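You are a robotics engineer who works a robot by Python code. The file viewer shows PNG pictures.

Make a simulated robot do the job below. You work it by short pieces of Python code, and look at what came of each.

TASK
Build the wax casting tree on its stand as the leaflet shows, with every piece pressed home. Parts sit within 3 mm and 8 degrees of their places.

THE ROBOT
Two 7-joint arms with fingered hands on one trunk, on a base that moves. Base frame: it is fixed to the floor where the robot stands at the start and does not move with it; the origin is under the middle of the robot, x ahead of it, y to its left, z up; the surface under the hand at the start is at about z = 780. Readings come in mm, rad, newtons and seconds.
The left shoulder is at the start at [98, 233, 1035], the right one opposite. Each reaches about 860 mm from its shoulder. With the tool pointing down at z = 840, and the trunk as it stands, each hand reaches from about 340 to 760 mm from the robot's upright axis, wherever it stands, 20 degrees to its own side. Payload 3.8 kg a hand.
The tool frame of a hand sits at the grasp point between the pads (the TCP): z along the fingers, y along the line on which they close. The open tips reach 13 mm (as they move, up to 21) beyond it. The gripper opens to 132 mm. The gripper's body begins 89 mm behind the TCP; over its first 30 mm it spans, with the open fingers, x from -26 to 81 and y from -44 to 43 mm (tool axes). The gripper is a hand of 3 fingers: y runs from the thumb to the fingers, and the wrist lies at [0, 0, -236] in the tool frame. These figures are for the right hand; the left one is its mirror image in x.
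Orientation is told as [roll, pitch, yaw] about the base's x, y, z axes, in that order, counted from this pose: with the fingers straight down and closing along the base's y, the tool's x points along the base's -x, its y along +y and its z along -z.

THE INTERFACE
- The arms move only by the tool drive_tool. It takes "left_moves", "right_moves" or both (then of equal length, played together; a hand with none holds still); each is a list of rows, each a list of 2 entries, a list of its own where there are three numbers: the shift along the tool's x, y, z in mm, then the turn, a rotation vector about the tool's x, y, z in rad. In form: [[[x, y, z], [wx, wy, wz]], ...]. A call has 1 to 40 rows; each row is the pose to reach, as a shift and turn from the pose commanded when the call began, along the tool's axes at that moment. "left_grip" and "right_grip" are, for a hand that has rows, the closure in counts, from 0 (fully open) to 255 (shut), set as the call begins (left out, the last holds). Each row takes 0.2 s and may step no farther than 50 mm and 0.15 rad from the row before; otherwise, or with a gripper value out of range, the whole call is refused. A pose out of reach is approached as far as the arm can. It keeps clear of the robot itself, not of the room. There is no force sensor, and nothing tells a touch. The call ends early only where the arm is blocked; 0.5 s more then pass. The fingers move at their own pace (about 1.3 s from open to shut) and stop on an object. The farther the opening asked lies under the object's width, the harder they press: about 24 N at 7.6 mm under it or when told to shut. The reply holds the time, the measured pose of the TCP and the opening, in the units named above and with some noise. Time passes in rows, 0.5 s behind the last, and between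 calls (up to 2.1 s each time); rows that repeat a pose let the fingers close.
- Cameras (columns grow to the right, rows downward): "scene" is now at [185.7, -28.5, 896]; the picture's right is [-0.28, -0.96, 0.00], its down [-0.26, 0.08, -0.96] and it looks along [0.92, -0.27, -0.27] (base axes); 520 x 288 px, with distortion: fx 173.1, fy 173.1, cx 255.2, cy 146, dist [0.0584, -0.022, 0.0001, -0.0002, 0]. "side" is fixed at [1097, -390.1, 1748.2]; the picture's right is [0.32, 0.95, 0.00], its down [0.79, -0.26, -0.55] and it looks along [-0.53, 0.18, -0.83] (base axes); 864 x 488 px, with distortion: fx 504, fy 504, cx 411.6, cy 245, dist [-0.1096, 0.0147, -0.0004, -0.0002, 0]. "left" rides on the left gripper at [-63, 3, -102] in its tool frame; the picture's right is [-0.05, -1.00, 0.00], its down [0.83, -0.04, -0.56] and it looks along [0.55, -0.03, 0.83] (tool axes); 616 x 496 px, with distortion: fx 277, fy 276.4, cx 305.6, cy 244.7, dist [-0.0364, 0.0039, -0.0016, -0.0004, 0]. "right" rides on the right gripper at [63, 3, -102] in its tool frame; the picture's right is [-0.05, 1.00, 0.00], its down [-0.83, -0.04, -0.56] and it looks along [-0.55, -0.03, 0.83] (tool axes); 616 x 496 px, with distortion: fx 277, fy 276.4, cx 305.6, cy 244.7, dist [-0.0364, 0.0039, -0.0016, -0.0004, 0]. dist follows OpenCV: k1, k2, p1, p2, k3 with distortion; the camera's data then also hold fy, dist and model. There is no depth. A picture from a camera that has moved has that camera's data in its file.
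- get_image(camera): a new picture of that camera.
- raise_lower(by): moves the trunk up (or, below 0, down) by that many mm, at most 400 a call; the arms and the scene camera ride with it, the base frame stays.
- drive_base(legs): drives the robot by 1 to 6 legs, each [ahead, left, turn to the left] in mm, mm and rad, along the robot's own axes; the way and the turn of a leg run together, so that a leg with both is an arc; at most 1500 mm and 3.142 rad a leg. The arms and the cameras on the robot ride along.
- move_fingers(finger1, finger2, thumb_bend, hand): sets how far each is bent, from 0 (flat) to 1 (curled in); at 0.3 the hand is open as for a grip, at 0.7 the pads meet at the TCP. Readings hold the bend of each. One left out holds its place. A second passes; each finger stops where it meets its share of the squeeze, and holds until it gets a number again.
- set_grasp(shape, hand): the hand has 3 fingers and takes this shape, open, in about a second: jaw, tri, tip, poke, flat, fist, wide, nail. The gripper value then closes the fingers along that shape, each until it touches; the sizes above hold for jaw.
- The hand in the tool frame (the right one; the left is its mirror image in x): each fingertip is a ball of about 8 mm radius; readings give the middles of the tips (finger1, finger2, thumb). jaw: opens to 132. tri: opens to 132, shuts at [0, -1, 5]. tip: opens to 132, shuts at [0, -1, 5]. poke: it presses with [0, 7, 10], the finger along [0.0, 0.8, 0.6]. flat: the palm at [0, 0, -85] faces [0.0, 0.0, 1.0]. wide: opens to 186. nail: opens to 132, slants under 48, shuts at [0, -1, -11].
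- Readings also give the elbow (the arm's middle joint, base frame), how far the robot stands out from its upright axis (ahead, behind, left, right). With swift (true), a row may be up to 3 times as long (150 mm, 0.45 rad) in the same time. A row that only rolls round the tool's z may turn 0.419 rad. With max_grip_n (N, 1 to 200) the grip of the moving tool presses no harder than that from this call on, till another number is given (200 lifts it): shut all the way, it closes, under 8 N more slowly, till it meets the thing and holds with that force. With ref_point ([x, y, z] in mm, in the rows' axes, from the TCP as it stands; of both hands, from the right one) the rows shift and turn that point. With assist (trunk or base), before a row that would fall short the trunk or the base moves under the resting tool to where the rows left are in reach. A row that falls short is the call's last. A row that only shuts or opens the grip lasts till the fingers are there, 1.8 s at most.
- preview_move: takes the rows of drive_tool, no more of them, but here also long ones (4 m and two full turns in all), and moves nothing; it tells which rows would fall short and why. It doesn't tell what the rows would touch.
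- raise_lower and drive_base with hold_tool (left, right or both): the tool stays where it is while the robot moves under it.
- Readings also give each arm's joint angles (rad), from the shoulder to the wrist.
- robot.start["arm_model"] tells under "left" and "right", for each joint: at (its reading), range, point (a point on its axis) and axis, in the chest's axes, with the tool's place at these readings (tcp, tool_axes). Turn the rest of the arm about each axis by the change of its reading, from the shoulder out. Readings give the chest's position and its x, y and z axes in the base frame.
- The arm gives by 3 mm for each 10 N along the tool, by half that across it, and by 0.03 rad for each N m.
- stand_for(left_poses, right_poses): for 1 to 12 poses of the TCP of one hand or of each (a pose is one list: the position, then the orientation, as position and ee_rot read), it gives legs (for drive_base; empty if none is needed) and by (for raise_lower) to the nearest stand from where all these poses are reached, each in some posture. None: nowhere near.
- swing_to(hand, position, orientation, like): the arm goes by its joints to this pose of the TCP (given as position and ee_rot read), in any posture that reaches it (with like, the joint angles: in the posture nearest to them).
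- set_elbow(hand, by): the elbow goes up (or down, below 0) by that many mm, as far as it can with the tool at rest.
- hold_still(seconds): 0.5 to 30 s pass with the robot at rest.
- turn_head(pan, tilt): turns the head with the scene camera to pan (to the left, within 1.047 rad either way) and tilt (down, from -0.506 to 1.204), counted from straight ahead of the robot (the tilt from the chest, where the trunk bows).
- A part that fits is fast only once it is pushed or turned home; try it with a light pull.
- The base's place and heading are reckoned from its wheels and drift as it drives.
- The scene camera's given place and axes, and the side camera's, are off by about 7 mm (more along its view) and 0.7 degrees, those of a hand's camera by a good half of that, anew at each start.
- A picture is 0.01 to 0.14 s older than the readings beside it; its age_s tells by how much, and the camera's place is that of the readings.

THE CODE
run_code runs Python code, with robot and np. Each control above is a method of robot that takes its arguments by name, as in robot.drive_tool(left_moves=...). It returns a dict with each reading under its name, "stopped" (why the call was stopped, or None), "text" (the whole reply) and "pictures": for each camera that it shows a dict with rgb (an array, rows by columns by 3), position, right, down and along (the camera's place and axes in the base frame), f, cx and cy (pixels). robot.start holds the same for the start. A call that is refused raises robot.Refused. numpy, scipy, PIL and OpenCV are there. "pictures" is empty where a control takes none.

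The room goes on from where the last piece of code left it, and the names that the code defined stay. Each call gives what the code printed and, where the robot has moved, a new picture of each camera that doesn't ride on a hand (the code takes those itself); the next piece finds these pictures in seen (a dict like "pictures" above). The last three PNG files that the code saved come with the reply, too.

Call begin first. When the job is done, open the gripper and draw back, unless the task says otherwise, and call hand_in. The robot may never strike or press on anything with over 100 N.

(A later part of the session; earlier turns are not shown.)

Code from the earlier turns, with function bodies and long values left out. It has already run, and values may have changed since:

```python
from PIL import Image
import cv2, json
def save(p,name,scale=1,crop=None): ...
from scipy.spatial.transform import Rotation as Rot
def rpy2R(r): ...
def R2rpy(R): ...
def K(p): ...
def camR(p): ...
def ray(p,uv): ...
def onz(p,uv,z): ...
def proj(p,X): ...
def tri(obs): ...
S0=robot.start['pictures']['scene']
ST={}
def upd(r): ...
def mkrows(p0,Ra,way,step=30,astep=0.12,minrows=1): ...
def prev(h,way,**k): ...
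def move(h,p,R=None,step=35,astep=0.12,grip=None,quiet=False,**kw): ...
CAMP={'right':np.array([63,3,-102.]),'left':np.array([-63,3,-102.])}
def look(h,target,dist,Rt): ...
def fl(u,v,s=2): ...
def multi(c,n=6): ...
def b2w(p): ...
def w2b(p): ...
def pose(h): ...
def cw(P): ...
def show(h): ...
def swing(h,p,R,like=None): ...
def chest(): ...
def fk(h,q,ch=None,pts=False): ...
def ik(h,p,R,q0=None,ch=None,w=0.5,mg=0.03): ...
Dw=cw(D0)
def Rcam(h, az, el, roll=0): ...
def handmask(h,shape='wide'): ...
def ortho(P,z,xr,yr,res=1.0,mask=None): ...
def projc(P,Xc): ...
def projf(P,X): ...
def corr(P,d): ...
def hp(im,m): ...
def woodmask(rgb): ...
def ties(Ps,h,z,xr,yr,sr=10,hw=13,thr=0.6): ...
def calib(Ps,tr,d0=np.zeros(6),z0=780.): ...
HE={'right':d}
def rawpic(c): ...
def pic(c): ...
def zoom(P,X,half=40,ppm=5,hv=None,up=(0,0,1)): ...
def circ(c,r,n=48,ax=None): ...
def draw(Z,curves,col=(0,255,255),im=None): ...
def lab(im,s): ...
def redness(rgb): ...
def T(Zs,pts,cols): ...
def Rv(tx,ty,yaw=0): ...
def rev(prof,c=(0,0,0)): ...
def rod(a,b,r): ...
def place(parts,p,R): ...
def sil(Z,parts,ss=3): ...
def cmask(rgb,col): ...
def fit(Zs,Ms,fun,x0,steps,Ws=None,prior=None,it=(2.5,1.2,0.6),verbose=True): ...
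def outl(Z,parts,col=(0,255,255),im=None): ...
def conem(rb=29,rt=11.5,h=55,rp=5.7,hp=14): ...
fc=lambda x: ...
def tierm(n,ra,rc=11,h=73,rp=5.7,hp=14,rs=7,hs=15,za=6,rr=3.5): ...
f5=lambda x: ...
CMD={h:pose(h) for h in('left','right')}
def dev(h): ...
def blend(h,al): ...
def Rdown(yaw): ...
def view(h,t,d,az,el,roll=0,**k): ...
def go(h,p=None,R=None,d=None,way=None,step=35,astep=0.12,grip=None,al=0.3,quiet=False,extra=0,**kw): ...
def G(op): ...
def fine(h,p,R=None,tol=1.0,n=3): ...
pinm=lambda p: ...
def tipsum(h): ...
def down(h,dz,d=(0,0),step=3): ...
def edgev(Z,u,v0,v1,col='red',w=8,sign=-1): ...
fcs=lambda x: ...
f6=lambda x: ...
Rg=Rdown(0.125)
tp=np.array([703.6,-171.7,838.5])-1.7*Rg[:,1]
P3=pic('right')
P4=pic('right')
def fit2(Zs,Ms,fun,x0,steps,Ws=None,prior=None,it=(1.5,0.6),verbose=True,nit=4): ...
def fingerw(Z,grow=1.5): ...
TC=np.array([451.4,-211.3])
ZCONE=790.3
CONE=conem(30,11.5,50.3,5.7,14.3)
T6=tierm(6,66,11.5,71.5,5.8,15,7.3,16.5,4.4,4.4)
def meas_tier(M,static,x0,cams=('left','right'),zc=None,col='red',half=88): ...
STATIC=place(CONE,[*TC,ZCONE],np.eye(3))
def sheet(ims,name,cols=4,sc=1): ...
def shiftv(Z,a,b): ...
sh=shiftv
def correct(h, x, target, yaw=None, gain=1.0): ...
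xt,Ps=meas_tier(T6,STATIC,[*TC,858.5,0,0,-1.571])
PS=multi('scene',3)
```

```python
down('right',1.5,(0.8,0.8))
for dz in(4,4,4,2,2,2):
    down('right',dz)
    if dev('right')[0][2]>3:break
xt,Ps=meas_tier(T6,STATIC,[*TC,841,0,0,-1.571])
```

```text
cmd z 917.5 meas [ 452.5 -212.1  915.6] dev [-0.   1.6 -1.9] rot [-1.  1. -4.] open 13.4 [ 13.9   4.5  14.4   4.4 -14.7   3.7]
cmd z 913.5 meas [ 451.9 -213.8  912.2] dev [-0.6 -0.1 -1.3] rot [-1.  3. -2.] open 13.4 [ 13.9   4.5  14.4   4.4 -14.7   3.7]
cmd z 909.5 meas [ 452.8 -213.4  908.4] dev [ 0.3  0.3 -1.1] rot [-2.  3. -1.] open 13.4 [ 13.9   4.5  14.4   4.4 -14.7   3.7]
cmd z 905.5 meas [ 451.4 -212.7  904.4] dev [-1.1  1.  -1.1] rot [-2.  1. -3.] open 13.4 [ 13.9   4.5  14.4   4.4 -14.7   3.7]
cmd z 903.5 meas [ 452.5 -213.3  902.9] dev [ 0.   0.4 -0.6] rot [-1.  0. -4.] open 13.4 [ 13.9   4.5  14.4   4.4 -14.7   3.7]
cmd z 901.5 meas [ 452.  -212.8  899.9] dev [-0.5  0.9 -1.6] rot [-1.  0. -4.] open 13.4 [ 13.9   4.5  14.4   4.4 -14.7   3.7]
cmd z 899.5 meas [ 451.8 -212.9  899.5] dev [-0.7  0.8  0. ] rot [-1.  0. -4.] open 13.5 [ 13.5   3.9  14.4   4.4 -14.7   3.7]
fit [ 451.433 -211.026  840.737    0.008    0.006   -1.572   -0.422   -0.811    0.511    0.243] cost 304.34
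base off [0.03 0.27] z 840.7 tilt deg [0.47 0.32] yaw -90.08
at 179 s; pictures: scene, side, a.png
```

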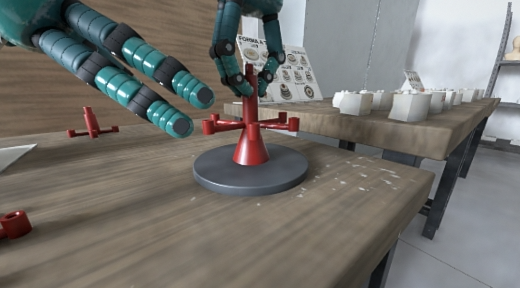

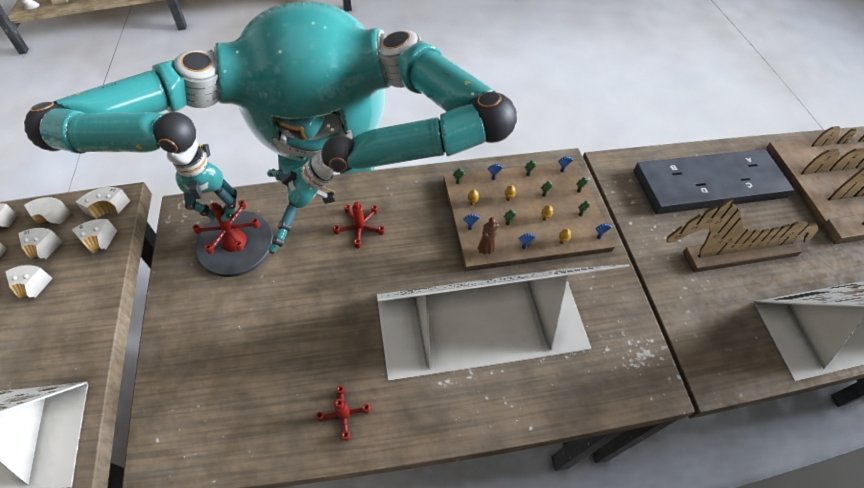

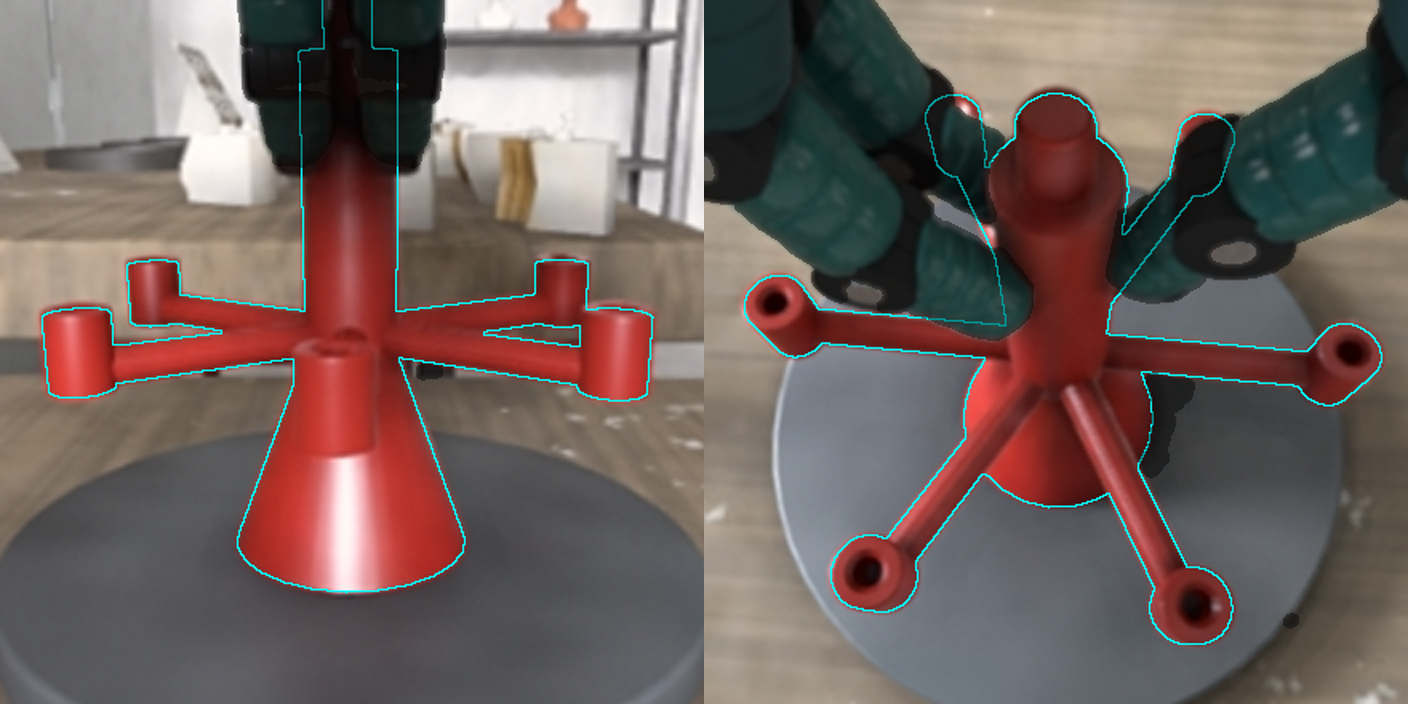

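```python
def lk(A,B):
    a=cv2.GaussianBlur(A,(0,0),3);d=np.zeros(2);H,W=a.shape;m=np.zeros_like(a);m[8:-8,8:-8]=1
    gy,gx=np.gradient(a);J=np.c_[(gx*m).ravel(),(gy*m).ravel()];b0=cv2.GaussianBlur(B,(0,0),3)
    for i in range(30):
        b=cv2.warpAffine(b0,np.array([[1,0,d[0]],[0,1,d[1]]]),(W,H),flags=cv2.INTER_LINEAR|cv2.WARP_INVERSE_MAP,borderMode=cv2.BORDER_REPLICATE)
        s=np.linalg.lstsq(J,((a-b)*m).ravel(),rcond=None)[0];d+=s
        if np.abs(s).max()<0.01:break
    return d
class Track:
    def __init__(s,cam,regs):
        s.cam=cam;s.P=multi(cam,2);s.regs=regs;s.ref=s.get(s.P['rgb'])
    def get(s,rgb):
        q=dict(s.P);q['rgb']=rgb;return [cmask(zoom(q,X,hf,5,hv=hv)['rgb'],col) for X,hf,hv,col in s.regs]
    def __call__(s):
        s.last=dict(s.P);s.last['rgb']=pic(s.cam)['rgb']
        return np.array([lk(a,b)/5*[1,-1] for a,b in zip(s.ref,s.get(s.last['rgb']))])
tk=Track('left',[([TC[0]+57,TC[1]+33,849],16,16,'red'),([TC[0]-57,TC[1]+33,849],16,16,'red'),([*TC,798],38,18,'red')])
for dz in(2,2,2,1.5,-6,-2.5,-1.5,-1,2.5):
    down('right',dz);print('      ',tk().round(2).ravel())
```

```text
cmd z 897.5 meas [ 451.5 -213.   899.4] dev [-0.9  0.7  1.9] rot [ 0.  1. -3.] open 14.1 [ 13.5   3.9  13.9   4.  -14.7   3.7]
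       [-0.17  0.53 -0.19 -0.08 -0.3   0.21]
cmd z 895.5 meas [ 451.6 -212.9  900.7] dev [-0.9  0.8  5.2] rot [ 0.  0. -3.] open 14.2 [ 13.5   3.9  13.9   4.  -14.7   3.7]
       [-0.42  0.57 -0.45 -0.21 -0.56  0.18]
cmd z 893.5 meas [ 451.6 -212.9  900.5] dev [-0.9  0.8  7. ] rot [ 1. -2. -2.] open 14.1 [ 13.5   3.9  13.9   4.  -14.7   3.7]
       [-0.35  0.65 -0.37 -0.14 -0.43  0.19]
cmd z 892.0 meas [ 451.7 -213.   900.2] dev [-0.8  0.7  8.2] rot [ 1. -4. -1.] open 14.2 [ 13.5   3.9  13.9   4.  -14.7   3.7]
       [-0.75  0.43 -0.89 -0.37 -0.83 -0.07]
cmd z 898.0 meas [ 451.6 -213.   900.9] dev [-0.8  0.7  2.9] rot [-1.  0. -1.] open 14.0 [ 13.5   3.9  13.9   4.  -14.7   3.7]
       [-0.18  0.57 -0.23 -0.19 -0.38  0.1 ]
cmd z 900.5 meas [ 452.2 -214.1  899.4] dev [-0.3 -0.4 -1.1] rot [-2.  2. -2.] open 13.6 [ 14.    5.   13.9   4.  -14.7   3.7]
       [ 0.09  0.69  0.08 -0.08 -0.05  0.27]
cmd z 902.0 meas [ 452.2 -214.1  899.6] dev [-0.3 -0.4 -2.4] rot [-2.  2. -2.] open 13.7 [ 14.    5.   13.    5.6 -14.7   3.7]
       [ 0.12  0.63  0.15 -0.15  0.07  0.14]
cmd z 903.0 meas [ 452.  -214.4  899.9] dev [-0.5 -0.7 -3.1] rot [-2.  2. -2.] open 12.8 [ 14.    5.   13.    5.6 -14.7   3.7]
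       [ 0.4   0.73  0.29 -0.11  0.12  0.31]
cmd z 900.5 meas [ 452.2 -214.2  899.7] dev [-0.3 -0.5 -0.8] rot [-2.  1. -2.] open 12.7 [ 14.    5.   13.    5.6 -14.7   3.7]
       [ 0.09  0.54  0.15 -0.24  0.06  0.03]
at 183 s; pictures: scene, side
```

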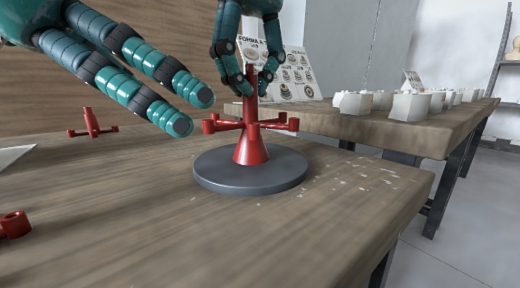

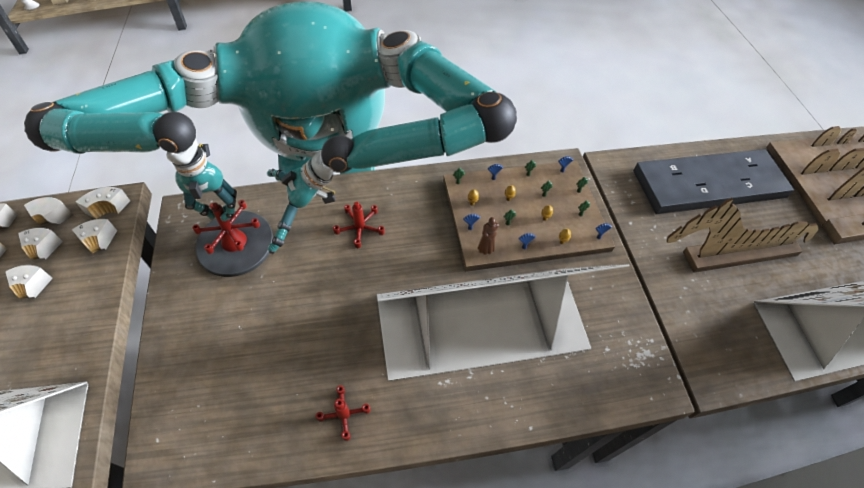

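```python
go('right',grip=G(44),al=0);go('right',d=[0,0,70],step=20,al=0.5)
xt6,Ps=meas_tier(T6,STATIC,[*TC,841,0,0,-1.571]);TV=list(Ps)
go('right',way=[([460,-300,1010],Rdown(0.7))]);TV.append(multi('right',2))
go('left',d=[0,20,130]);
tviews=[((430,400,810),300,-1.57,1.1),((430,560,810),300,-1.57,1.25),((480,560,810),280,-0.9,1.2),((480,420,810),300,-0.5,1.1),((400,500,810),290,-2.4,1.1),((400,420,810),280,-3.1,1.0)]
q=None
for t,d,az,el in tviews:
    Rt=Rcam('left',az,el);p=look('left',t,d,Rt);q,e=ik('left',p,Rt,q);print(p.round(),q.round(2),round(e,1))
```

```text
r cmd [ 452.5 -213.7  900.5] dev [-0.2 -0.2 -1.4] [ 0.  1. -3.] open 43.4 q [ 2.03  1.47 -1.1   2.3   1.91 -1.63 -0.23]
r cmd [ 452.5 -213.7  970.5] dev [-0.5 -0.3 -1. ] [ 0.  1. -3.] open 43.9 q [ 2.17  1.46 -1.04  2.2   2.06 -1.77 -0.24]
fit [ 451.452 -211.552  840.564   -0.001   -0.004   -1.571   -0.411   -1.345   -0.128   -0.161] cost 370.17
base off [ 0.05 -0.25] z 840.6 tilt deg [-0.08 -0.25] yaw -89.99
r cmd [ 460. -300. 1010.] dev [ 0.9 -0.1  1. ] [-0. -3. -1.] open 44.0 q [ 2.08  1.64 -0.88  2.07  2.09 -1.93 -1.21]
l cmd [ 447.7  -86.7 1006.5] dev [ 0.7 -0.7 -1. ] [0. 4. 2.] open 185.4 q [ 2.33  1.16 -1.3   2.19 -1.15  0.75  1.56]
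[424. 484. 969.] [ 2.17  2.16 -1.31  1.99 -1.31  1.85  0.33] 0.0
[424. 620. 980.] [ 2.1   2.19 -1.33  1.68 -1.56  1.82 -0.06] 0.0
[438. 604. 958.] [ 2.06  2.06 -1.37  1.55 -1.49  1.89  0.61] 0.0
[403. 455. 969.] [ 2.12  2.14 -1.25  2.01 -1.18  1.91  1.48] 0.0
[455. 558. 960.] [ 2.14  2.17 -1.39  1.73 -1.37  1.71 -0.77] 0.0
[489. 429. 943.] [ 2.16  1.97 -1.38  1.91 -1.25  1.71 -1.09] 0.0
at 188 s; pictures: scene, side, a.png
```

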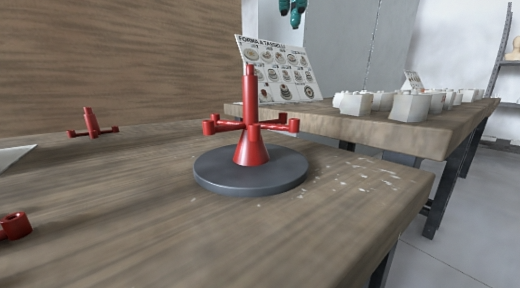

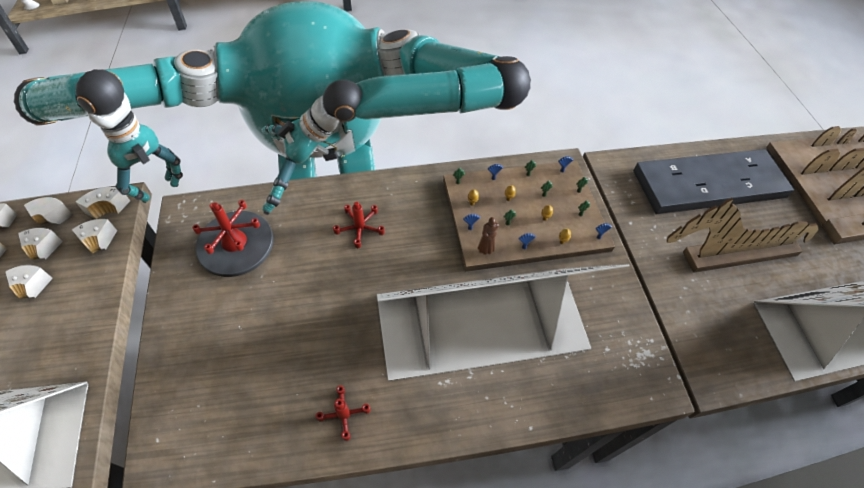

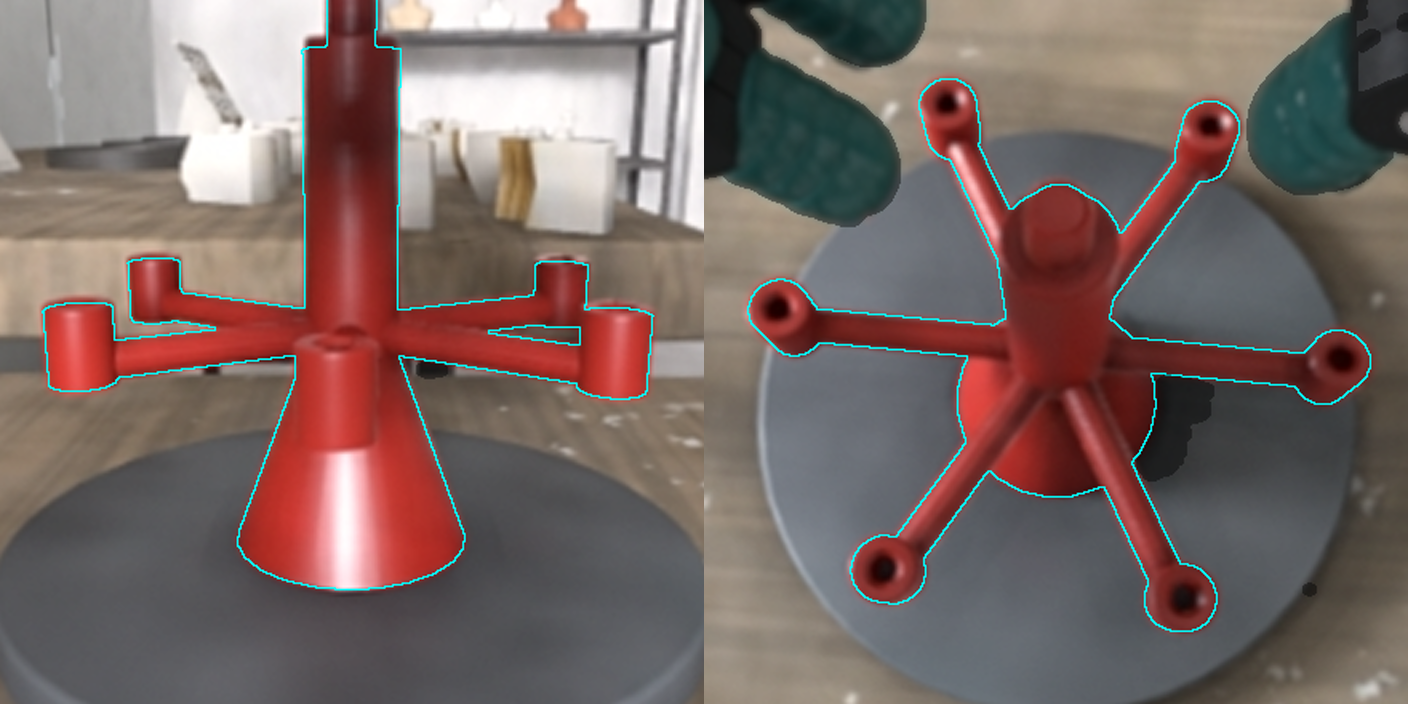

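```python
go('left',[430,200,1010],Rcam('left',-1.57,0.8))
TP=[]
for t,d,az,el in tviews:
    view('left',t,d,az,el,quiet=True,extra=2);TP.append(multi('left',2))
sheet([P['rgb'] for P in TP],'a.png',3,1)
```

```text
l cmd [ 430.  200. 1010.] dev [-1.1 -0.4 -1.8] [-8. -0.  0.] open 185.4 q [ 2.41  1.67 -1.22  2.2  -0.89  1.64  1.16]
at 203 s; pictures: scene, side, a.png
```

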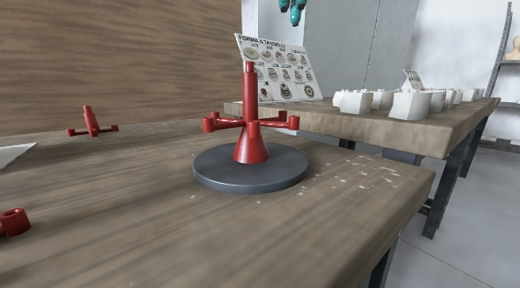

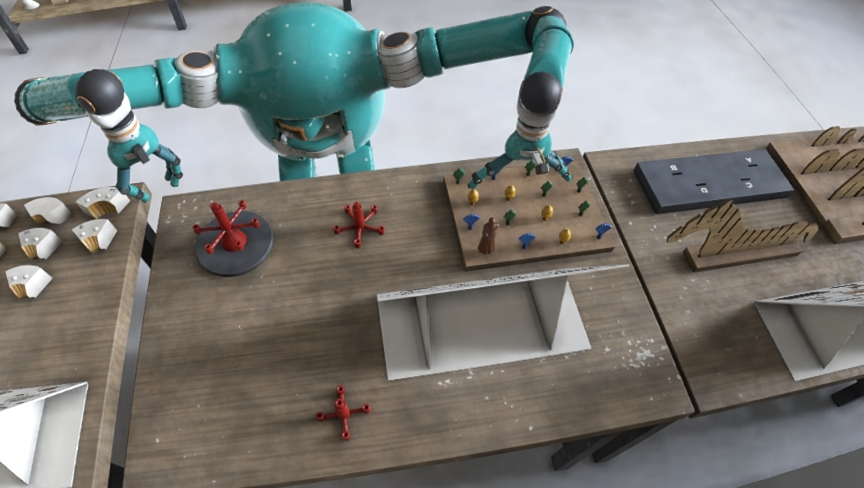

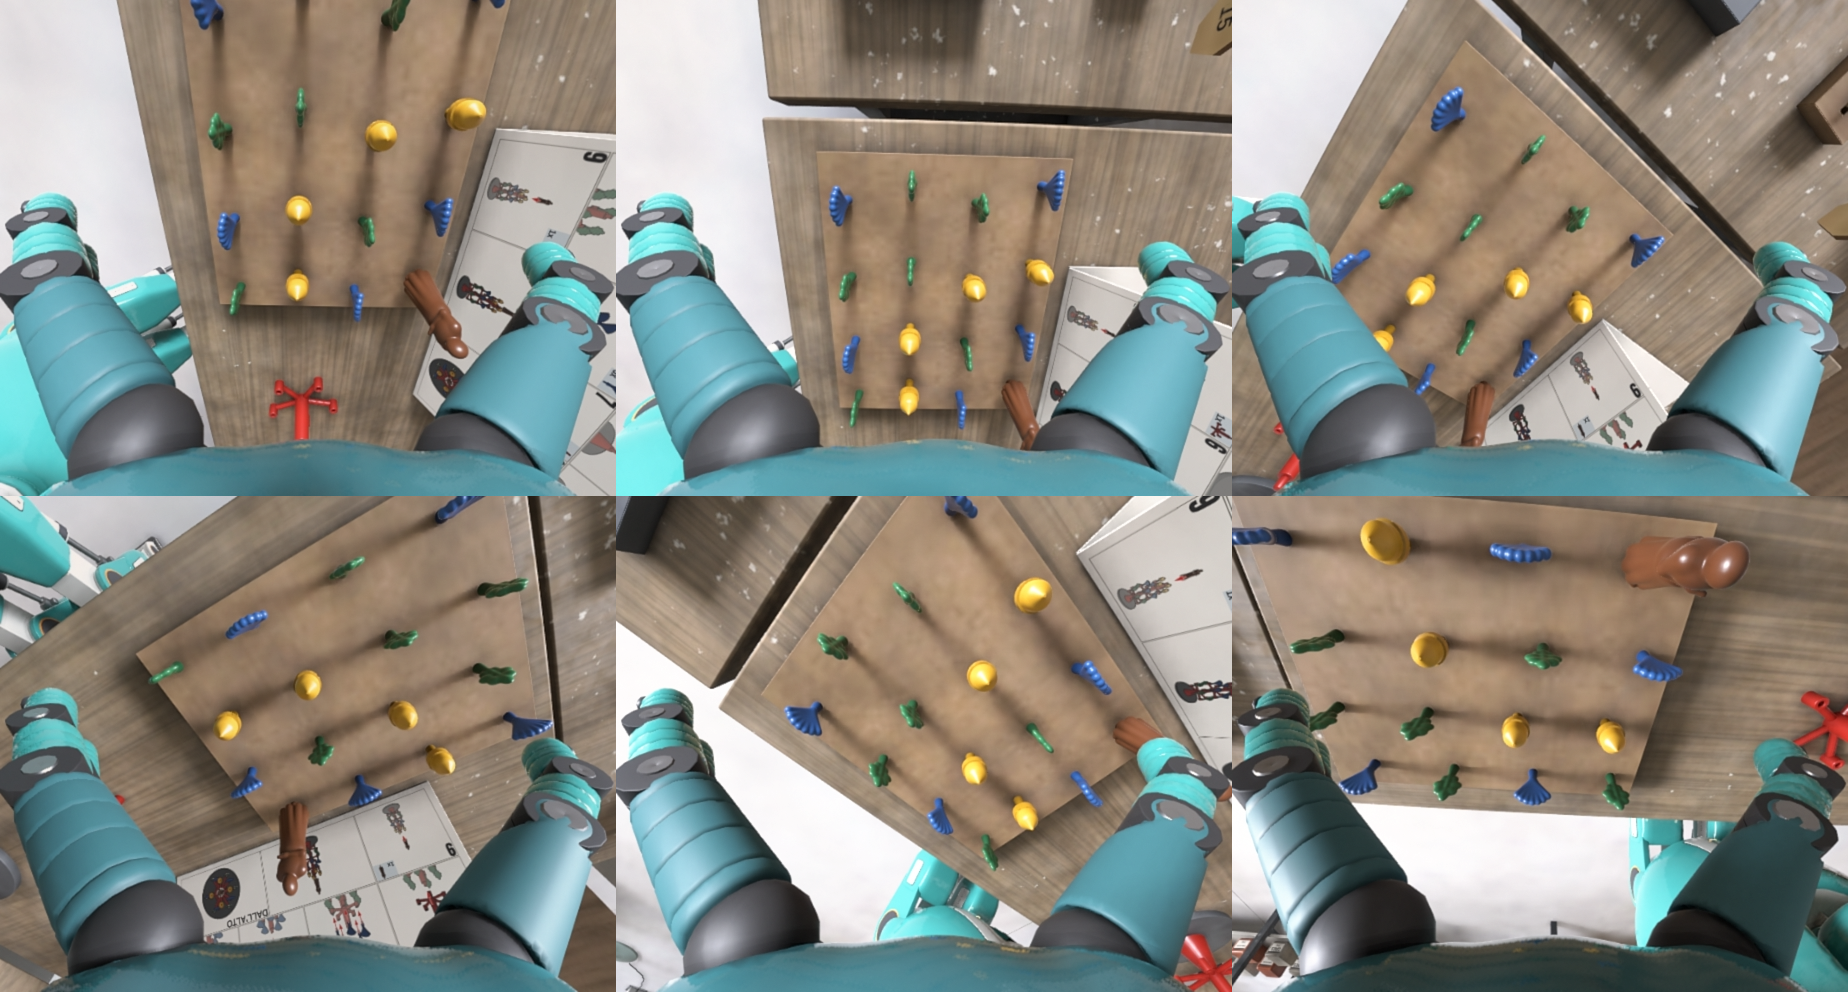

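```python
G0={'L1':((856,407),'green'),'L2':((847,285),'green'),'L3':((911,269),'green'),'L4':((912,184),'green'),'L5':((980,207),'green'),'L6':((967,352),'green'),
'S1':((850,354),'blue'),'S2':((840,205),'blue'),'S3':((961,408),'blue'),'S4':((1027,343),'blue'),'S5':((1055,190),'blue'),
'A1':((909,400),'yellow'),'A2':((909,340),'yellow'),'A3':((974,287),'yellow'),'A4':((1040,272),'yellow')}
POS={}
for n,(uv,col) in G0.items():
    X=onz(TP[1],(uv[0]-616,uv[1]),825)
    for it in range(2):
        ob=[]
        for P in TP:
            u=projf(P,X)[0]
            if not(25<u[0]<590 and 25<u[1]<470) or handmask('left')[int(u[1]),int(u[0])]==0:continue
            Z=zoom(P,X,32,2);m=(cmask(Z['rgb'],col)>0.5).astype(np.uint8);k,l,s,c=cv2.connectedComponentsWithStats(m)
            if k<2:continue
            j=1+np.argmax(s[1:,4]/(1+np.linalg.norm(c[1:]-64,axis=1)));ob.append((Z,c[j]))
        X,r=tri(ob)
    POS[n]=X;print(n,X.round(1),r.round(1))
upd(robot.turn_head(pan=1.0,tilt=0.3));PS=multi('scene',3)
ims=[zoom(P,POS[n],35,5)['rgb'] for n,P in(('L1',TP[5]),('L2',TP[5]),('L3',TP[5]),('L4',TP[3]),('S1',TP[5]),('S4',TP[3]),('A1',TP[1]),('S3',TP[3]))]
S0w=cw(S0)
ims+=[zoom(S0w,POS[n],40,4.4)['rgb'] for n in('L1','S1','A2')]+[zoom(PS,POS['L1'],40,4.4)['rgb']]
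sheet(ims,'a.png',4)
```

```text
L1 [351.5 335.4 828.4] [1.  1.1 0.4 1.  1.6]
L2 [346.4 515.3 828.6] [1.2 0.7 1.9 0.3 1.  1.4]
L3 [416.1 537.1 828.6] [0.8 0.4 1.5 0.8 0.6 1. ]
L4 [413.7 627.1 828. ] [0.1 1.6 1.3 1.3]
L5 [483.4 609.2 832.1] [0.8 1.2 2.5 0.9 2.1]
L6 [489.  429.1 827. ] [1.5 0.4 1.8 1.3 0.6 1.6]
S1 [348.  423.4 830. ] [1.4 0.9 2.2 1.2 0.5 1.9]
S2 [343.5 603.9 832.1] [0.4 0.9 0.8 0.3]
S3 [490.8 336.6 824.7] [1.5 0.6 5.  2.1 0.9 3.2]
S4 [557.6 450.5 829. ] [1.3 0.6 1.8 1.6 0.5 0.8]
S5 [554.9 631.1 827.2] [0.6 0.6 0.1]
A1 [420.8 355.7 822.4] [2.1 2.3 7.3 1.  1.5 1.6]
A2 [418.5 445.7 824.6] [1.5 0.2 1.7 0.6 0.4 1. ]
A3 [486.2 517.7 826.5] [1.6 0.5 1.8 0.6 0.8 1.2]
A4 [555.6 539.7 825.1] [1.4 0.2 1.6 0.8 1.1 1.6]
at 205 s; pictures: scene, side, a.png
```

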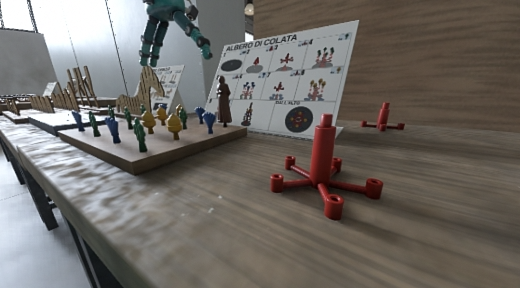

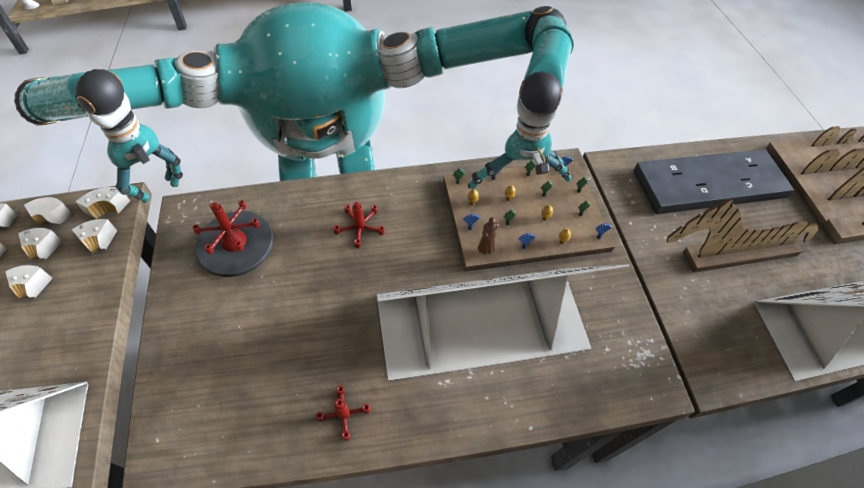

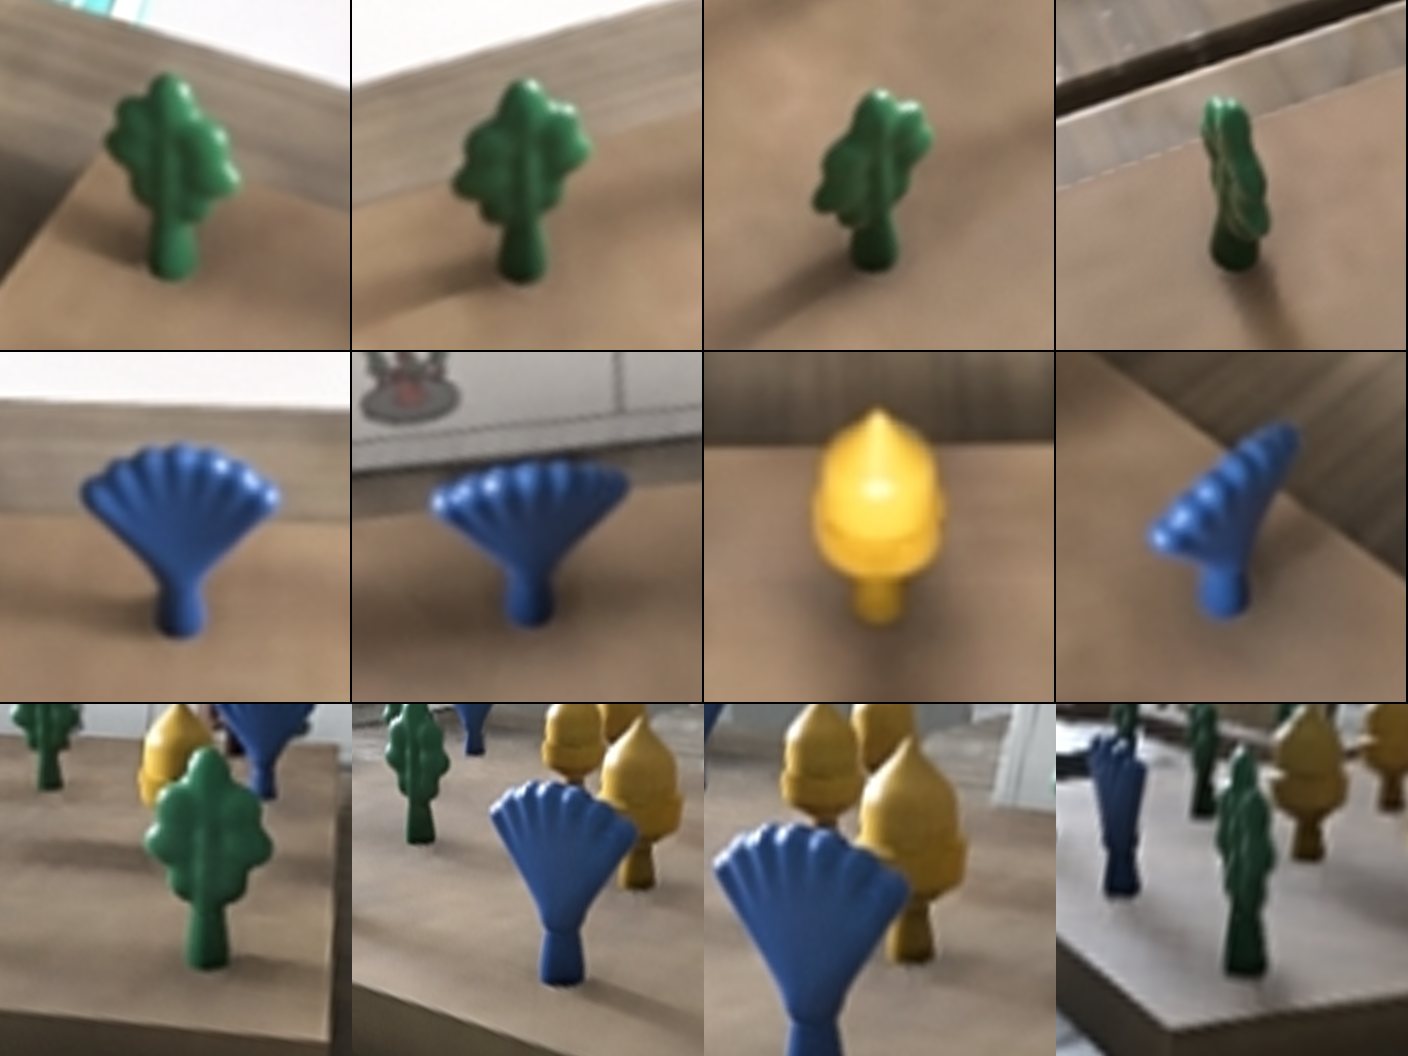

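```python
_g=np.arange(60)+0.5;_ph=np.arccos(1-2*_g/60);_th=np.pi*(1+5**.5)*_g
SPH=np.c_[np.cos(_th)*np.sin(_ph),np.cos(_ph),np.sin(_th)*np.sin(_ph)]*1.03
def ell(c,a): return SPH*np.array(a,float)+np.array(c,float)
def stem(peg=0,rs=4.8): return rev([(rs,0,3.7,14)]+([(2.2,-peg,3,-peg+1),(3,-peg+1,3,0)] if peg else []))
def leafm(H=50,w1=9,z1=37,w2=10,z2=28,w3=6.5,z3=19,t=3,peg=0):
    P=stem(peg)+[ell((0,0,30),(9,t,17)),ell((0,0,H-7),(4.5,t,7))]
    for w,z,r in((w1,z1,4.3),(w2,z2,4.5),(w3,z3,4)):
        for s in(-1,1):P.append(np.r_[ell((s*w,0,z),(r,t*.85,r*1.15)),ell((0,0,z-3),(r,t,r*1.15))])
    return P
def shellm(L=32,a=0.6,r=3,z0=13,peg=0):
    return stem(peg)+[np.concatenate([ell((0,0,z0+1),(3.6,3,3))]+[ell((L*np.sin(t),0,z0+L*np.cos(t)),(r,r,r)) for t in np.linspace(-a,a,7)])]
def acornm(H=52,rc=13,rb=11.8,zc=25,zb=35,peg=0):
    return stem(peg)+rev([(4,13,rc*.75,16.5),(rc*.75,16.5,rc,zc-3),(rc,zc-3,rc,zc+1),(rb,zc,rb,zb),(rb,zb,rb*.75,zb+(H-zb)*.45),(rb*.75,zb+(H-zb)*.45,3,H-4),(3,H-4,0.3,H)])
COL={'L':'green','S':'blue','A':'yellow'};MOD={'L':leafm,'S':shellm,'A':acornm}
SHP={'L':[50,9,37,10,28,6.5,19,3],'S':[32,.6,3,13],'A':[52,13,11.8,25,35]}
SST={'L':[.4]*7+[.3],'S':[.4,.015,.3,.4],'A':[.4]*5}
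def cmask(rgb,col):
    a=rgb.astype(np.float32);r,g,b=a[...,0],a[...,1],a[...,2]
    if col=='red': s=((r-g)/(r+g+10)-0.16)/0.22
    if col=='green': s=np.minimum(((g-r)/(r+g+10)+0.03)/0.16,((g-b)/(g+b+10)-0.02)/0.06)
    if col=='blue': s=((b-g)/(b+g+10)-0.0)/0.16
    if col=='yellow': s=np.minimum(((g-b)/(g+b+10)-0.18)/0.2,((r-g)/(r+g+10)+0.02)/0.04)
    if col=='brown': s=((r-g)/(r+g+10)-0.12)/0.1
    return np.clip(s,0,1)
def visible(P,X,h='left',m=30):
    u=projf(P,X)[0]
    return m<u[0]<616-m and m<u[1]<496-m and cv2.erode(handmask(h),np.ones((41,41)))[int(u[1]),int(u[0])]>0
PAT={};ims=[]
def fitpat(n,Ps,shape=False,x0=None,zfree=True):
    k=n[0];Zs=[zoom(P,POS[n],36,3) for P in Ps];Ms=[cmask(z['rgb'],COL[k]) for z in Zs]
    fun=lambda x,i:place(MOD[k](*x[4:]),x[:3],Rv(0,0,x[3]))
    x=fit2(Zs,Ms,fun,list(x0 if x0 is not None else[*POS[n][:2],799,-1.57])+list(SHP[k]),[.4,.4,.4*zfree,0 if k=='A' else .03]+(SST[k] if shape else[0]*len(SHP[k])),it=(2,0.7),nit=6,verbose=shape)
    return x,[outl(z,fun(x,0)) for z in Zs]
for n in('L2','S1','A3'):
    x,im=fitpat(n,[P for P in TP if visible(P,POS[n])]);x,im=fitpat(n,[P for P in TP if visible(P,POS[n])],True,x[:4]);SHP[n[0]]=x[4:];ims+=im+[im[0]*0]*(6-len(im))
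sheet(ims,'a.png',6,1.4)
```

```text
fit [346.554 514.677 801.692  -1.556  51.797   6.989  38.611   9.465  30.101   4.356  21.161   2.732] cost 11.94
fit [348.762 424.536 800.896  -1.544  30.869   0.456   4.869  12.632] cost 22.96
fit [486.487 517.828 799.75   -1.57   43.491  12.211  11.007  25.358  37.672] cost 52.76
at 205 s; pictures: a.png
```

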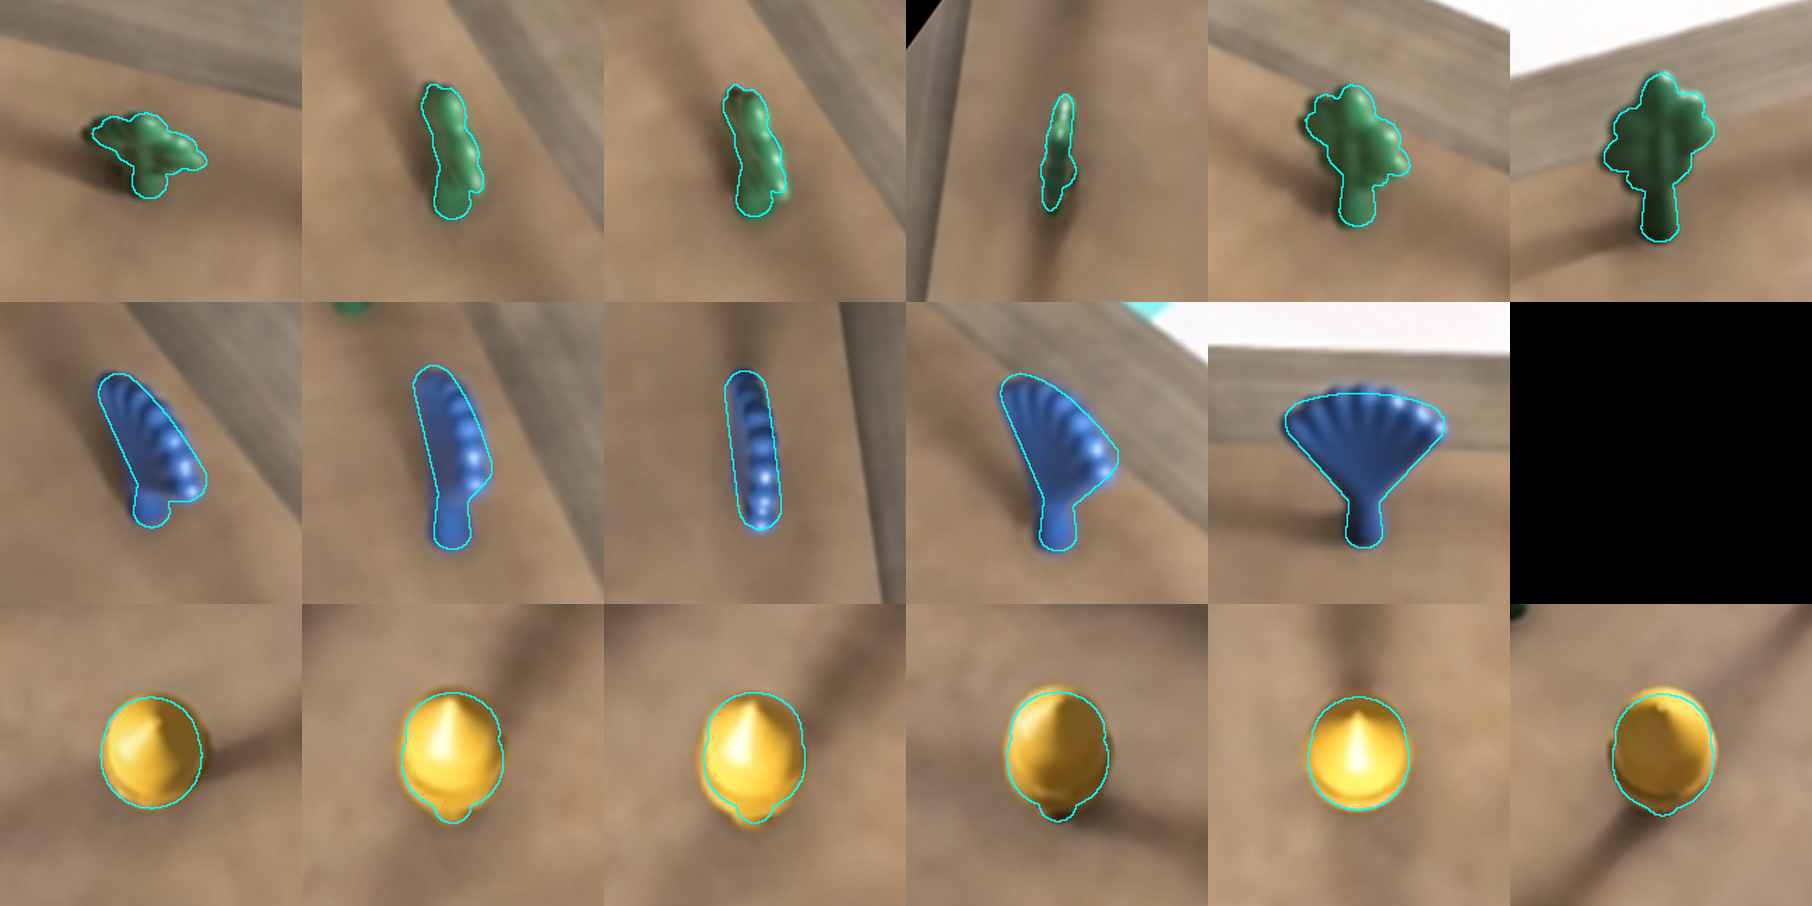

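```python
SHP['A']=[52,12.4,11.2,25,35];SHP['S']=[33,.5,4,12.5];SHP['L']=[52,7.5,38.6,9.7,30,4.8,21,2.9]
for n in POS:
    x,im=fitpat(n,[P for P in TP if visible(P,POS[n])],x0=[*POS[n][:2],801,-1.57],zfree=False);PAT[n]=x[:4]
    s=''
    for yaw in(1.57,-1.57):
        q,e=ik('left',np.array([*x[:2],838]),Rdown(yaw),[2.2,1.7,-1.4,1.8,-1.3,1.6,0.4 if yaw>0 else -2.6]);s+=' | %.0f q4 %.2f q7 %.2f'%(e,q[3],q[6])
    print(n,x[:3].round(1),'yaw',np.degrees(x[3]).round(1),s)
def sock(n,ra,k,z): 
    a=-np.pi/2+2*np.pi*k/n;return np.array([TC[0]+ra*np.cos(a),TC[1]+ra*np.sin(a),z])
for k in range(6):
    s=sock(6,66,k,857);o=''
    for yaw in(1.57,-1.57):
        q,e=ik('left',s+[0,0,45],Rdown(yaw),[2.6,0.3,-1.5,1.3,-1.0,1.5,1.4 if yaw>0 else -1.7]);o+=' | %.0f %s'%(e,q.round(2))
    print(k,s.round(),o)
```

```text
L1 [351.4 334.6 801. ] yaw -86.6  | 14 q4 2.48 q7 0.48 | 14 q4 2.48 q7 -2.66
L2 [346.4 514.7 801. ] yaw -89.6  | 0 q4 2.14 q7 0.09 | 6 q4 2.15 q7 -2.97
L3 [416.1 536.4 801. ] yaw -89.0  | 0 q4 1.91 q7 0.07 | 9 q4 1.92 q7 -2.97
L4 [413.8 626.2 801. ] yaw -89.2  | 0 q4 1.58 q7 -0.23 | 51 q4 1.79 q7 -2.97
L5 [484.2 608.6 801. ] yaw -88.5  | 0 q4 1.44 q7 -0.17 | 42 q4 1.63 q7 -2.97
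L6 [489.1 428.7 801. ] yaw -86.9  | 0 q4 1.98 q7 0.44 | 0 q4 1.98 q7 -2.70
S1 [348.9 424.5 801. ] yaw -87.8  | 0 q4 2.40 q7 0.42 | 0 q4 2.40 q7 -2.72
S2 [344.4 604.3 801. ] yaw -87.1  | 0 q4 1.82 q7 -0.20 | 48 q4 1.99 q7 -2.97
S3 [490.  339.4 801. ] yaw -85.2  | 0 q4 2.14 q7 0.75 | 0 q4 2.14 q7 -2.39
S4 [556.5 451.2 801. ] yaw -84.4  | 0 q4 1.68 q7 0.32 | 0 q4 1.68 q7 -2.82
S5 [551.3 630.9 801. ] yaw -84.4  | 0 q4 1.05 q7 -0.30 | 56 q4 1.37 q7 -2.97
A1 [421.  356.9 801. ] yaw -90.0  | 0 q4 2.35 q7 0.73 | 0 q4 2.35 q7 -2.41
A2 [418.7 446.4 801. ] yaw -90.0  | 0 q4 2.16 q7 0.39 | 0 q4 2.16 q7 -2.75
A3 [486.4 517.8 801. ] yaw -90.0  | 0 q4 1.76 q7 0.14 | 1 q4 1.73 q7 -2.97
A4 [555.5 539.9 801. ] yaw -90.0  | 0 q4 1.43 q7 0.03 | 14 q4 1.46 q7 -2.97
0 [ 451. -277.  857.]  | 0 [ 2.63 -0.02 -1.55  0.92 -1.04  1.49  1.45] | 0 [ 2.63 -0.02 -1.54  0.92 -1.04  1.5  -1.68]
1 [ 509. -244.  857.]  | 0 [ 2.57  0.06 -1.57  0.89 -1.06  1.52  1.33] | 0 [ 2.57  0.05 -1.57  0.88 -1.07  1.52 -1.81]
2 [ 509. -178.  857.]  | 0 [ 2.56  0.31 -1.58  1.27 -1.08  1.44  1.43] | 0 [ 2.55  0.31 -1.58  1.26 -1.09  1.45 -1.7 ]
3 [ 451. -145.  857.]  | 0 [ 2.59  0.44 -1.57  1.6  -1.08  1.37  1.63] | 0 [ 2.59  0.44 -1.56  1.6  -1.09  1.37 -1.51]
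4 [ 394. -178.  857.]  | 0 [ 2.66  0.33 -1.54  1.63 -1.05  1.33  1.77] | 0 [ 2.65  0.33 -1.53  1.63 -1.06  1.33 -1.37]
5 [ 394. -244.  857.]  | 0 [ 2.67  0.12 -1.53  1.32 -1.03  1.39  1.69] | 0 [ 2.67  0.12 -1.52  1.32 -1.03  1.39 -1.45]
at 205 s; pictures: none, as the robot has not moved
```

```python
upd(robot.turn_head(pan=-0.8,tilt=0.3));PS=multi('scene',3)
T6=tierm(6,66,11.5,74,5.8,14.5,7.3,16.8,4.4,4.4)
Z6T=840.5
STATIC=place(CONE,[*TC,ZCONE],np.eye(3))+place(T6,[*TC,Z6T],Rv(0,0,-np.pi/2))
Z=zoom(PS,[*TC,855],90,2.5)
fun=lambda x,k:place([a-[*TC,855] for a in STATIC],np.array([*TC,855])+camR(PS)@x[:3],camR(PS)@Rot.from_rotvec(x[3:]).as_matrix()@camR(PS).T)
x=fit2([Z],[cmask(Z['rgb'],'red')],fun,np.zeros(6),[.4,.4,1,.01,.01,.01],it=(4,1.5,0.6),prior=[20,20,10,.03,.03,.03],nit=6)
sheet([outl(Z,fun(x,0))],'a.png',1,1.5)
HE['scene']=np.r_[-x[:3],0,0,0]
PS=multi('scene',3)
print('corner',tri([(PS,(445,141)),(Dw,(146,183))]))
print('wedge',tri([(PS,(411,95)),(Dw,(103,197))]),tri([(PS,(352,93)),(Dw,(95,230))]))
for k in(0,3):
  for az in(0.7,1.0,1.3,1.57,1.9,2.2,2.5):
    Rt=Rcam('right',az,0.4);p=look('right',sock(6,66,k,865),205,Rt);q,e=ik('right',p,Rt,[1.9,1.9,-.9,2.2,1.8,-1.2,-1.5]);print(k,az,p.round(),(p+Rt@CAMP['right']).round(),q.round(2),round(e))
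```

```text
fit [-3.328 -9.138  9.672 -0.015 -0.007 -0.007] cost 904.8
corner (array([ 275.285, -433.36 ,  821.765]), array([2.553, 2.553]))
wedge (array([ 349.886, -501.778,  879.115]), array([3.571, 3.571])) (array([ 452.509, -493.777,  884.996]), array([1.419, 1.419]))
0 0.7 [ 388. -326.  895.] [ 303. -394.  946.] [ 1.73  2.54 -1.28  2.48  2.33 -0.84 -2.12] 29
0 1.0 [ 406. -343.  895.] [ 344. -432.  946.] [ 2.07  2.47 -1.53  2.43  2.21 -1.01 -2.3 ] 0
0 1.3 [ 427. -353.  895.] [ 395. -457.  946.] [ 2.01  2.3  -1.51  2.22  2.34 -1.14 -2.66] 0
0 1.57 [ 448. -357.  895.] [ 445. -466.  946.] [ 1.87  2.13 -1.39  2.04  2.42 -1.27 -2.93] 0
0 1.9 [ 474. -354.  895.] [ 506. -458.  946.] [ 0.75  1.55  0.12  1.78  2.17 -1.78 -2.9 ] 0
0 2.2 [ 496. -344.  895.] [ 557. -433.  946.] [ 1.1   1.4  -0.13  1.7   2.07 -1.98 -2.97] 17
0 2.5 [ 513. -328.  895.] [ 599. -395.  946.] [ 1.33  1.37 -0.36  1.75  2.06 -1.98 -2.97] 59
3 0.7 [ 388. -194.  895.] [ 303. -262.  946.] [-0.71  1.94  1.57  2.48  1.88 -1.07 -1.12] 51
3 1.0 [ 406. -211.  895.] [ 344. -300.  946.] [ 0.79  2.54 -0.31  2.48  2.82 -0.53 -2.41] 29
3 1.3 [ 427. -221.  895.] [ 395. -325.  946.] [ 1.82  2.06 -1.16  2.48  2.17 -0.9  -2.11] 0
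3 1.57 [ 448. -225.  895.] [ 445. -334.  946.] [ 1.73  1.91 -1.08  2.29  2.28 -1.06 -2.45] 0
3 1.9 [ 474. -222.  895.] [ 506. -326.  946.] [ 1.62  1.67 -0.9   2.05  2.29 -1.34 -2.7 ] 0
3 2.2 [ 496. -212.  895.] [ 557. -301.  946.] [ 1.65  1.44 -0.85  1.85  2.23 -1.6  -2.89] 0
3 2.5 [ 513. -196.  895.] [ 599. -263.  946.] [ 1.56  1.09 -0.56  1.67  2.04 -1.98 -2.97] 2
at 207 s; pictures: scene, side, a.png
```

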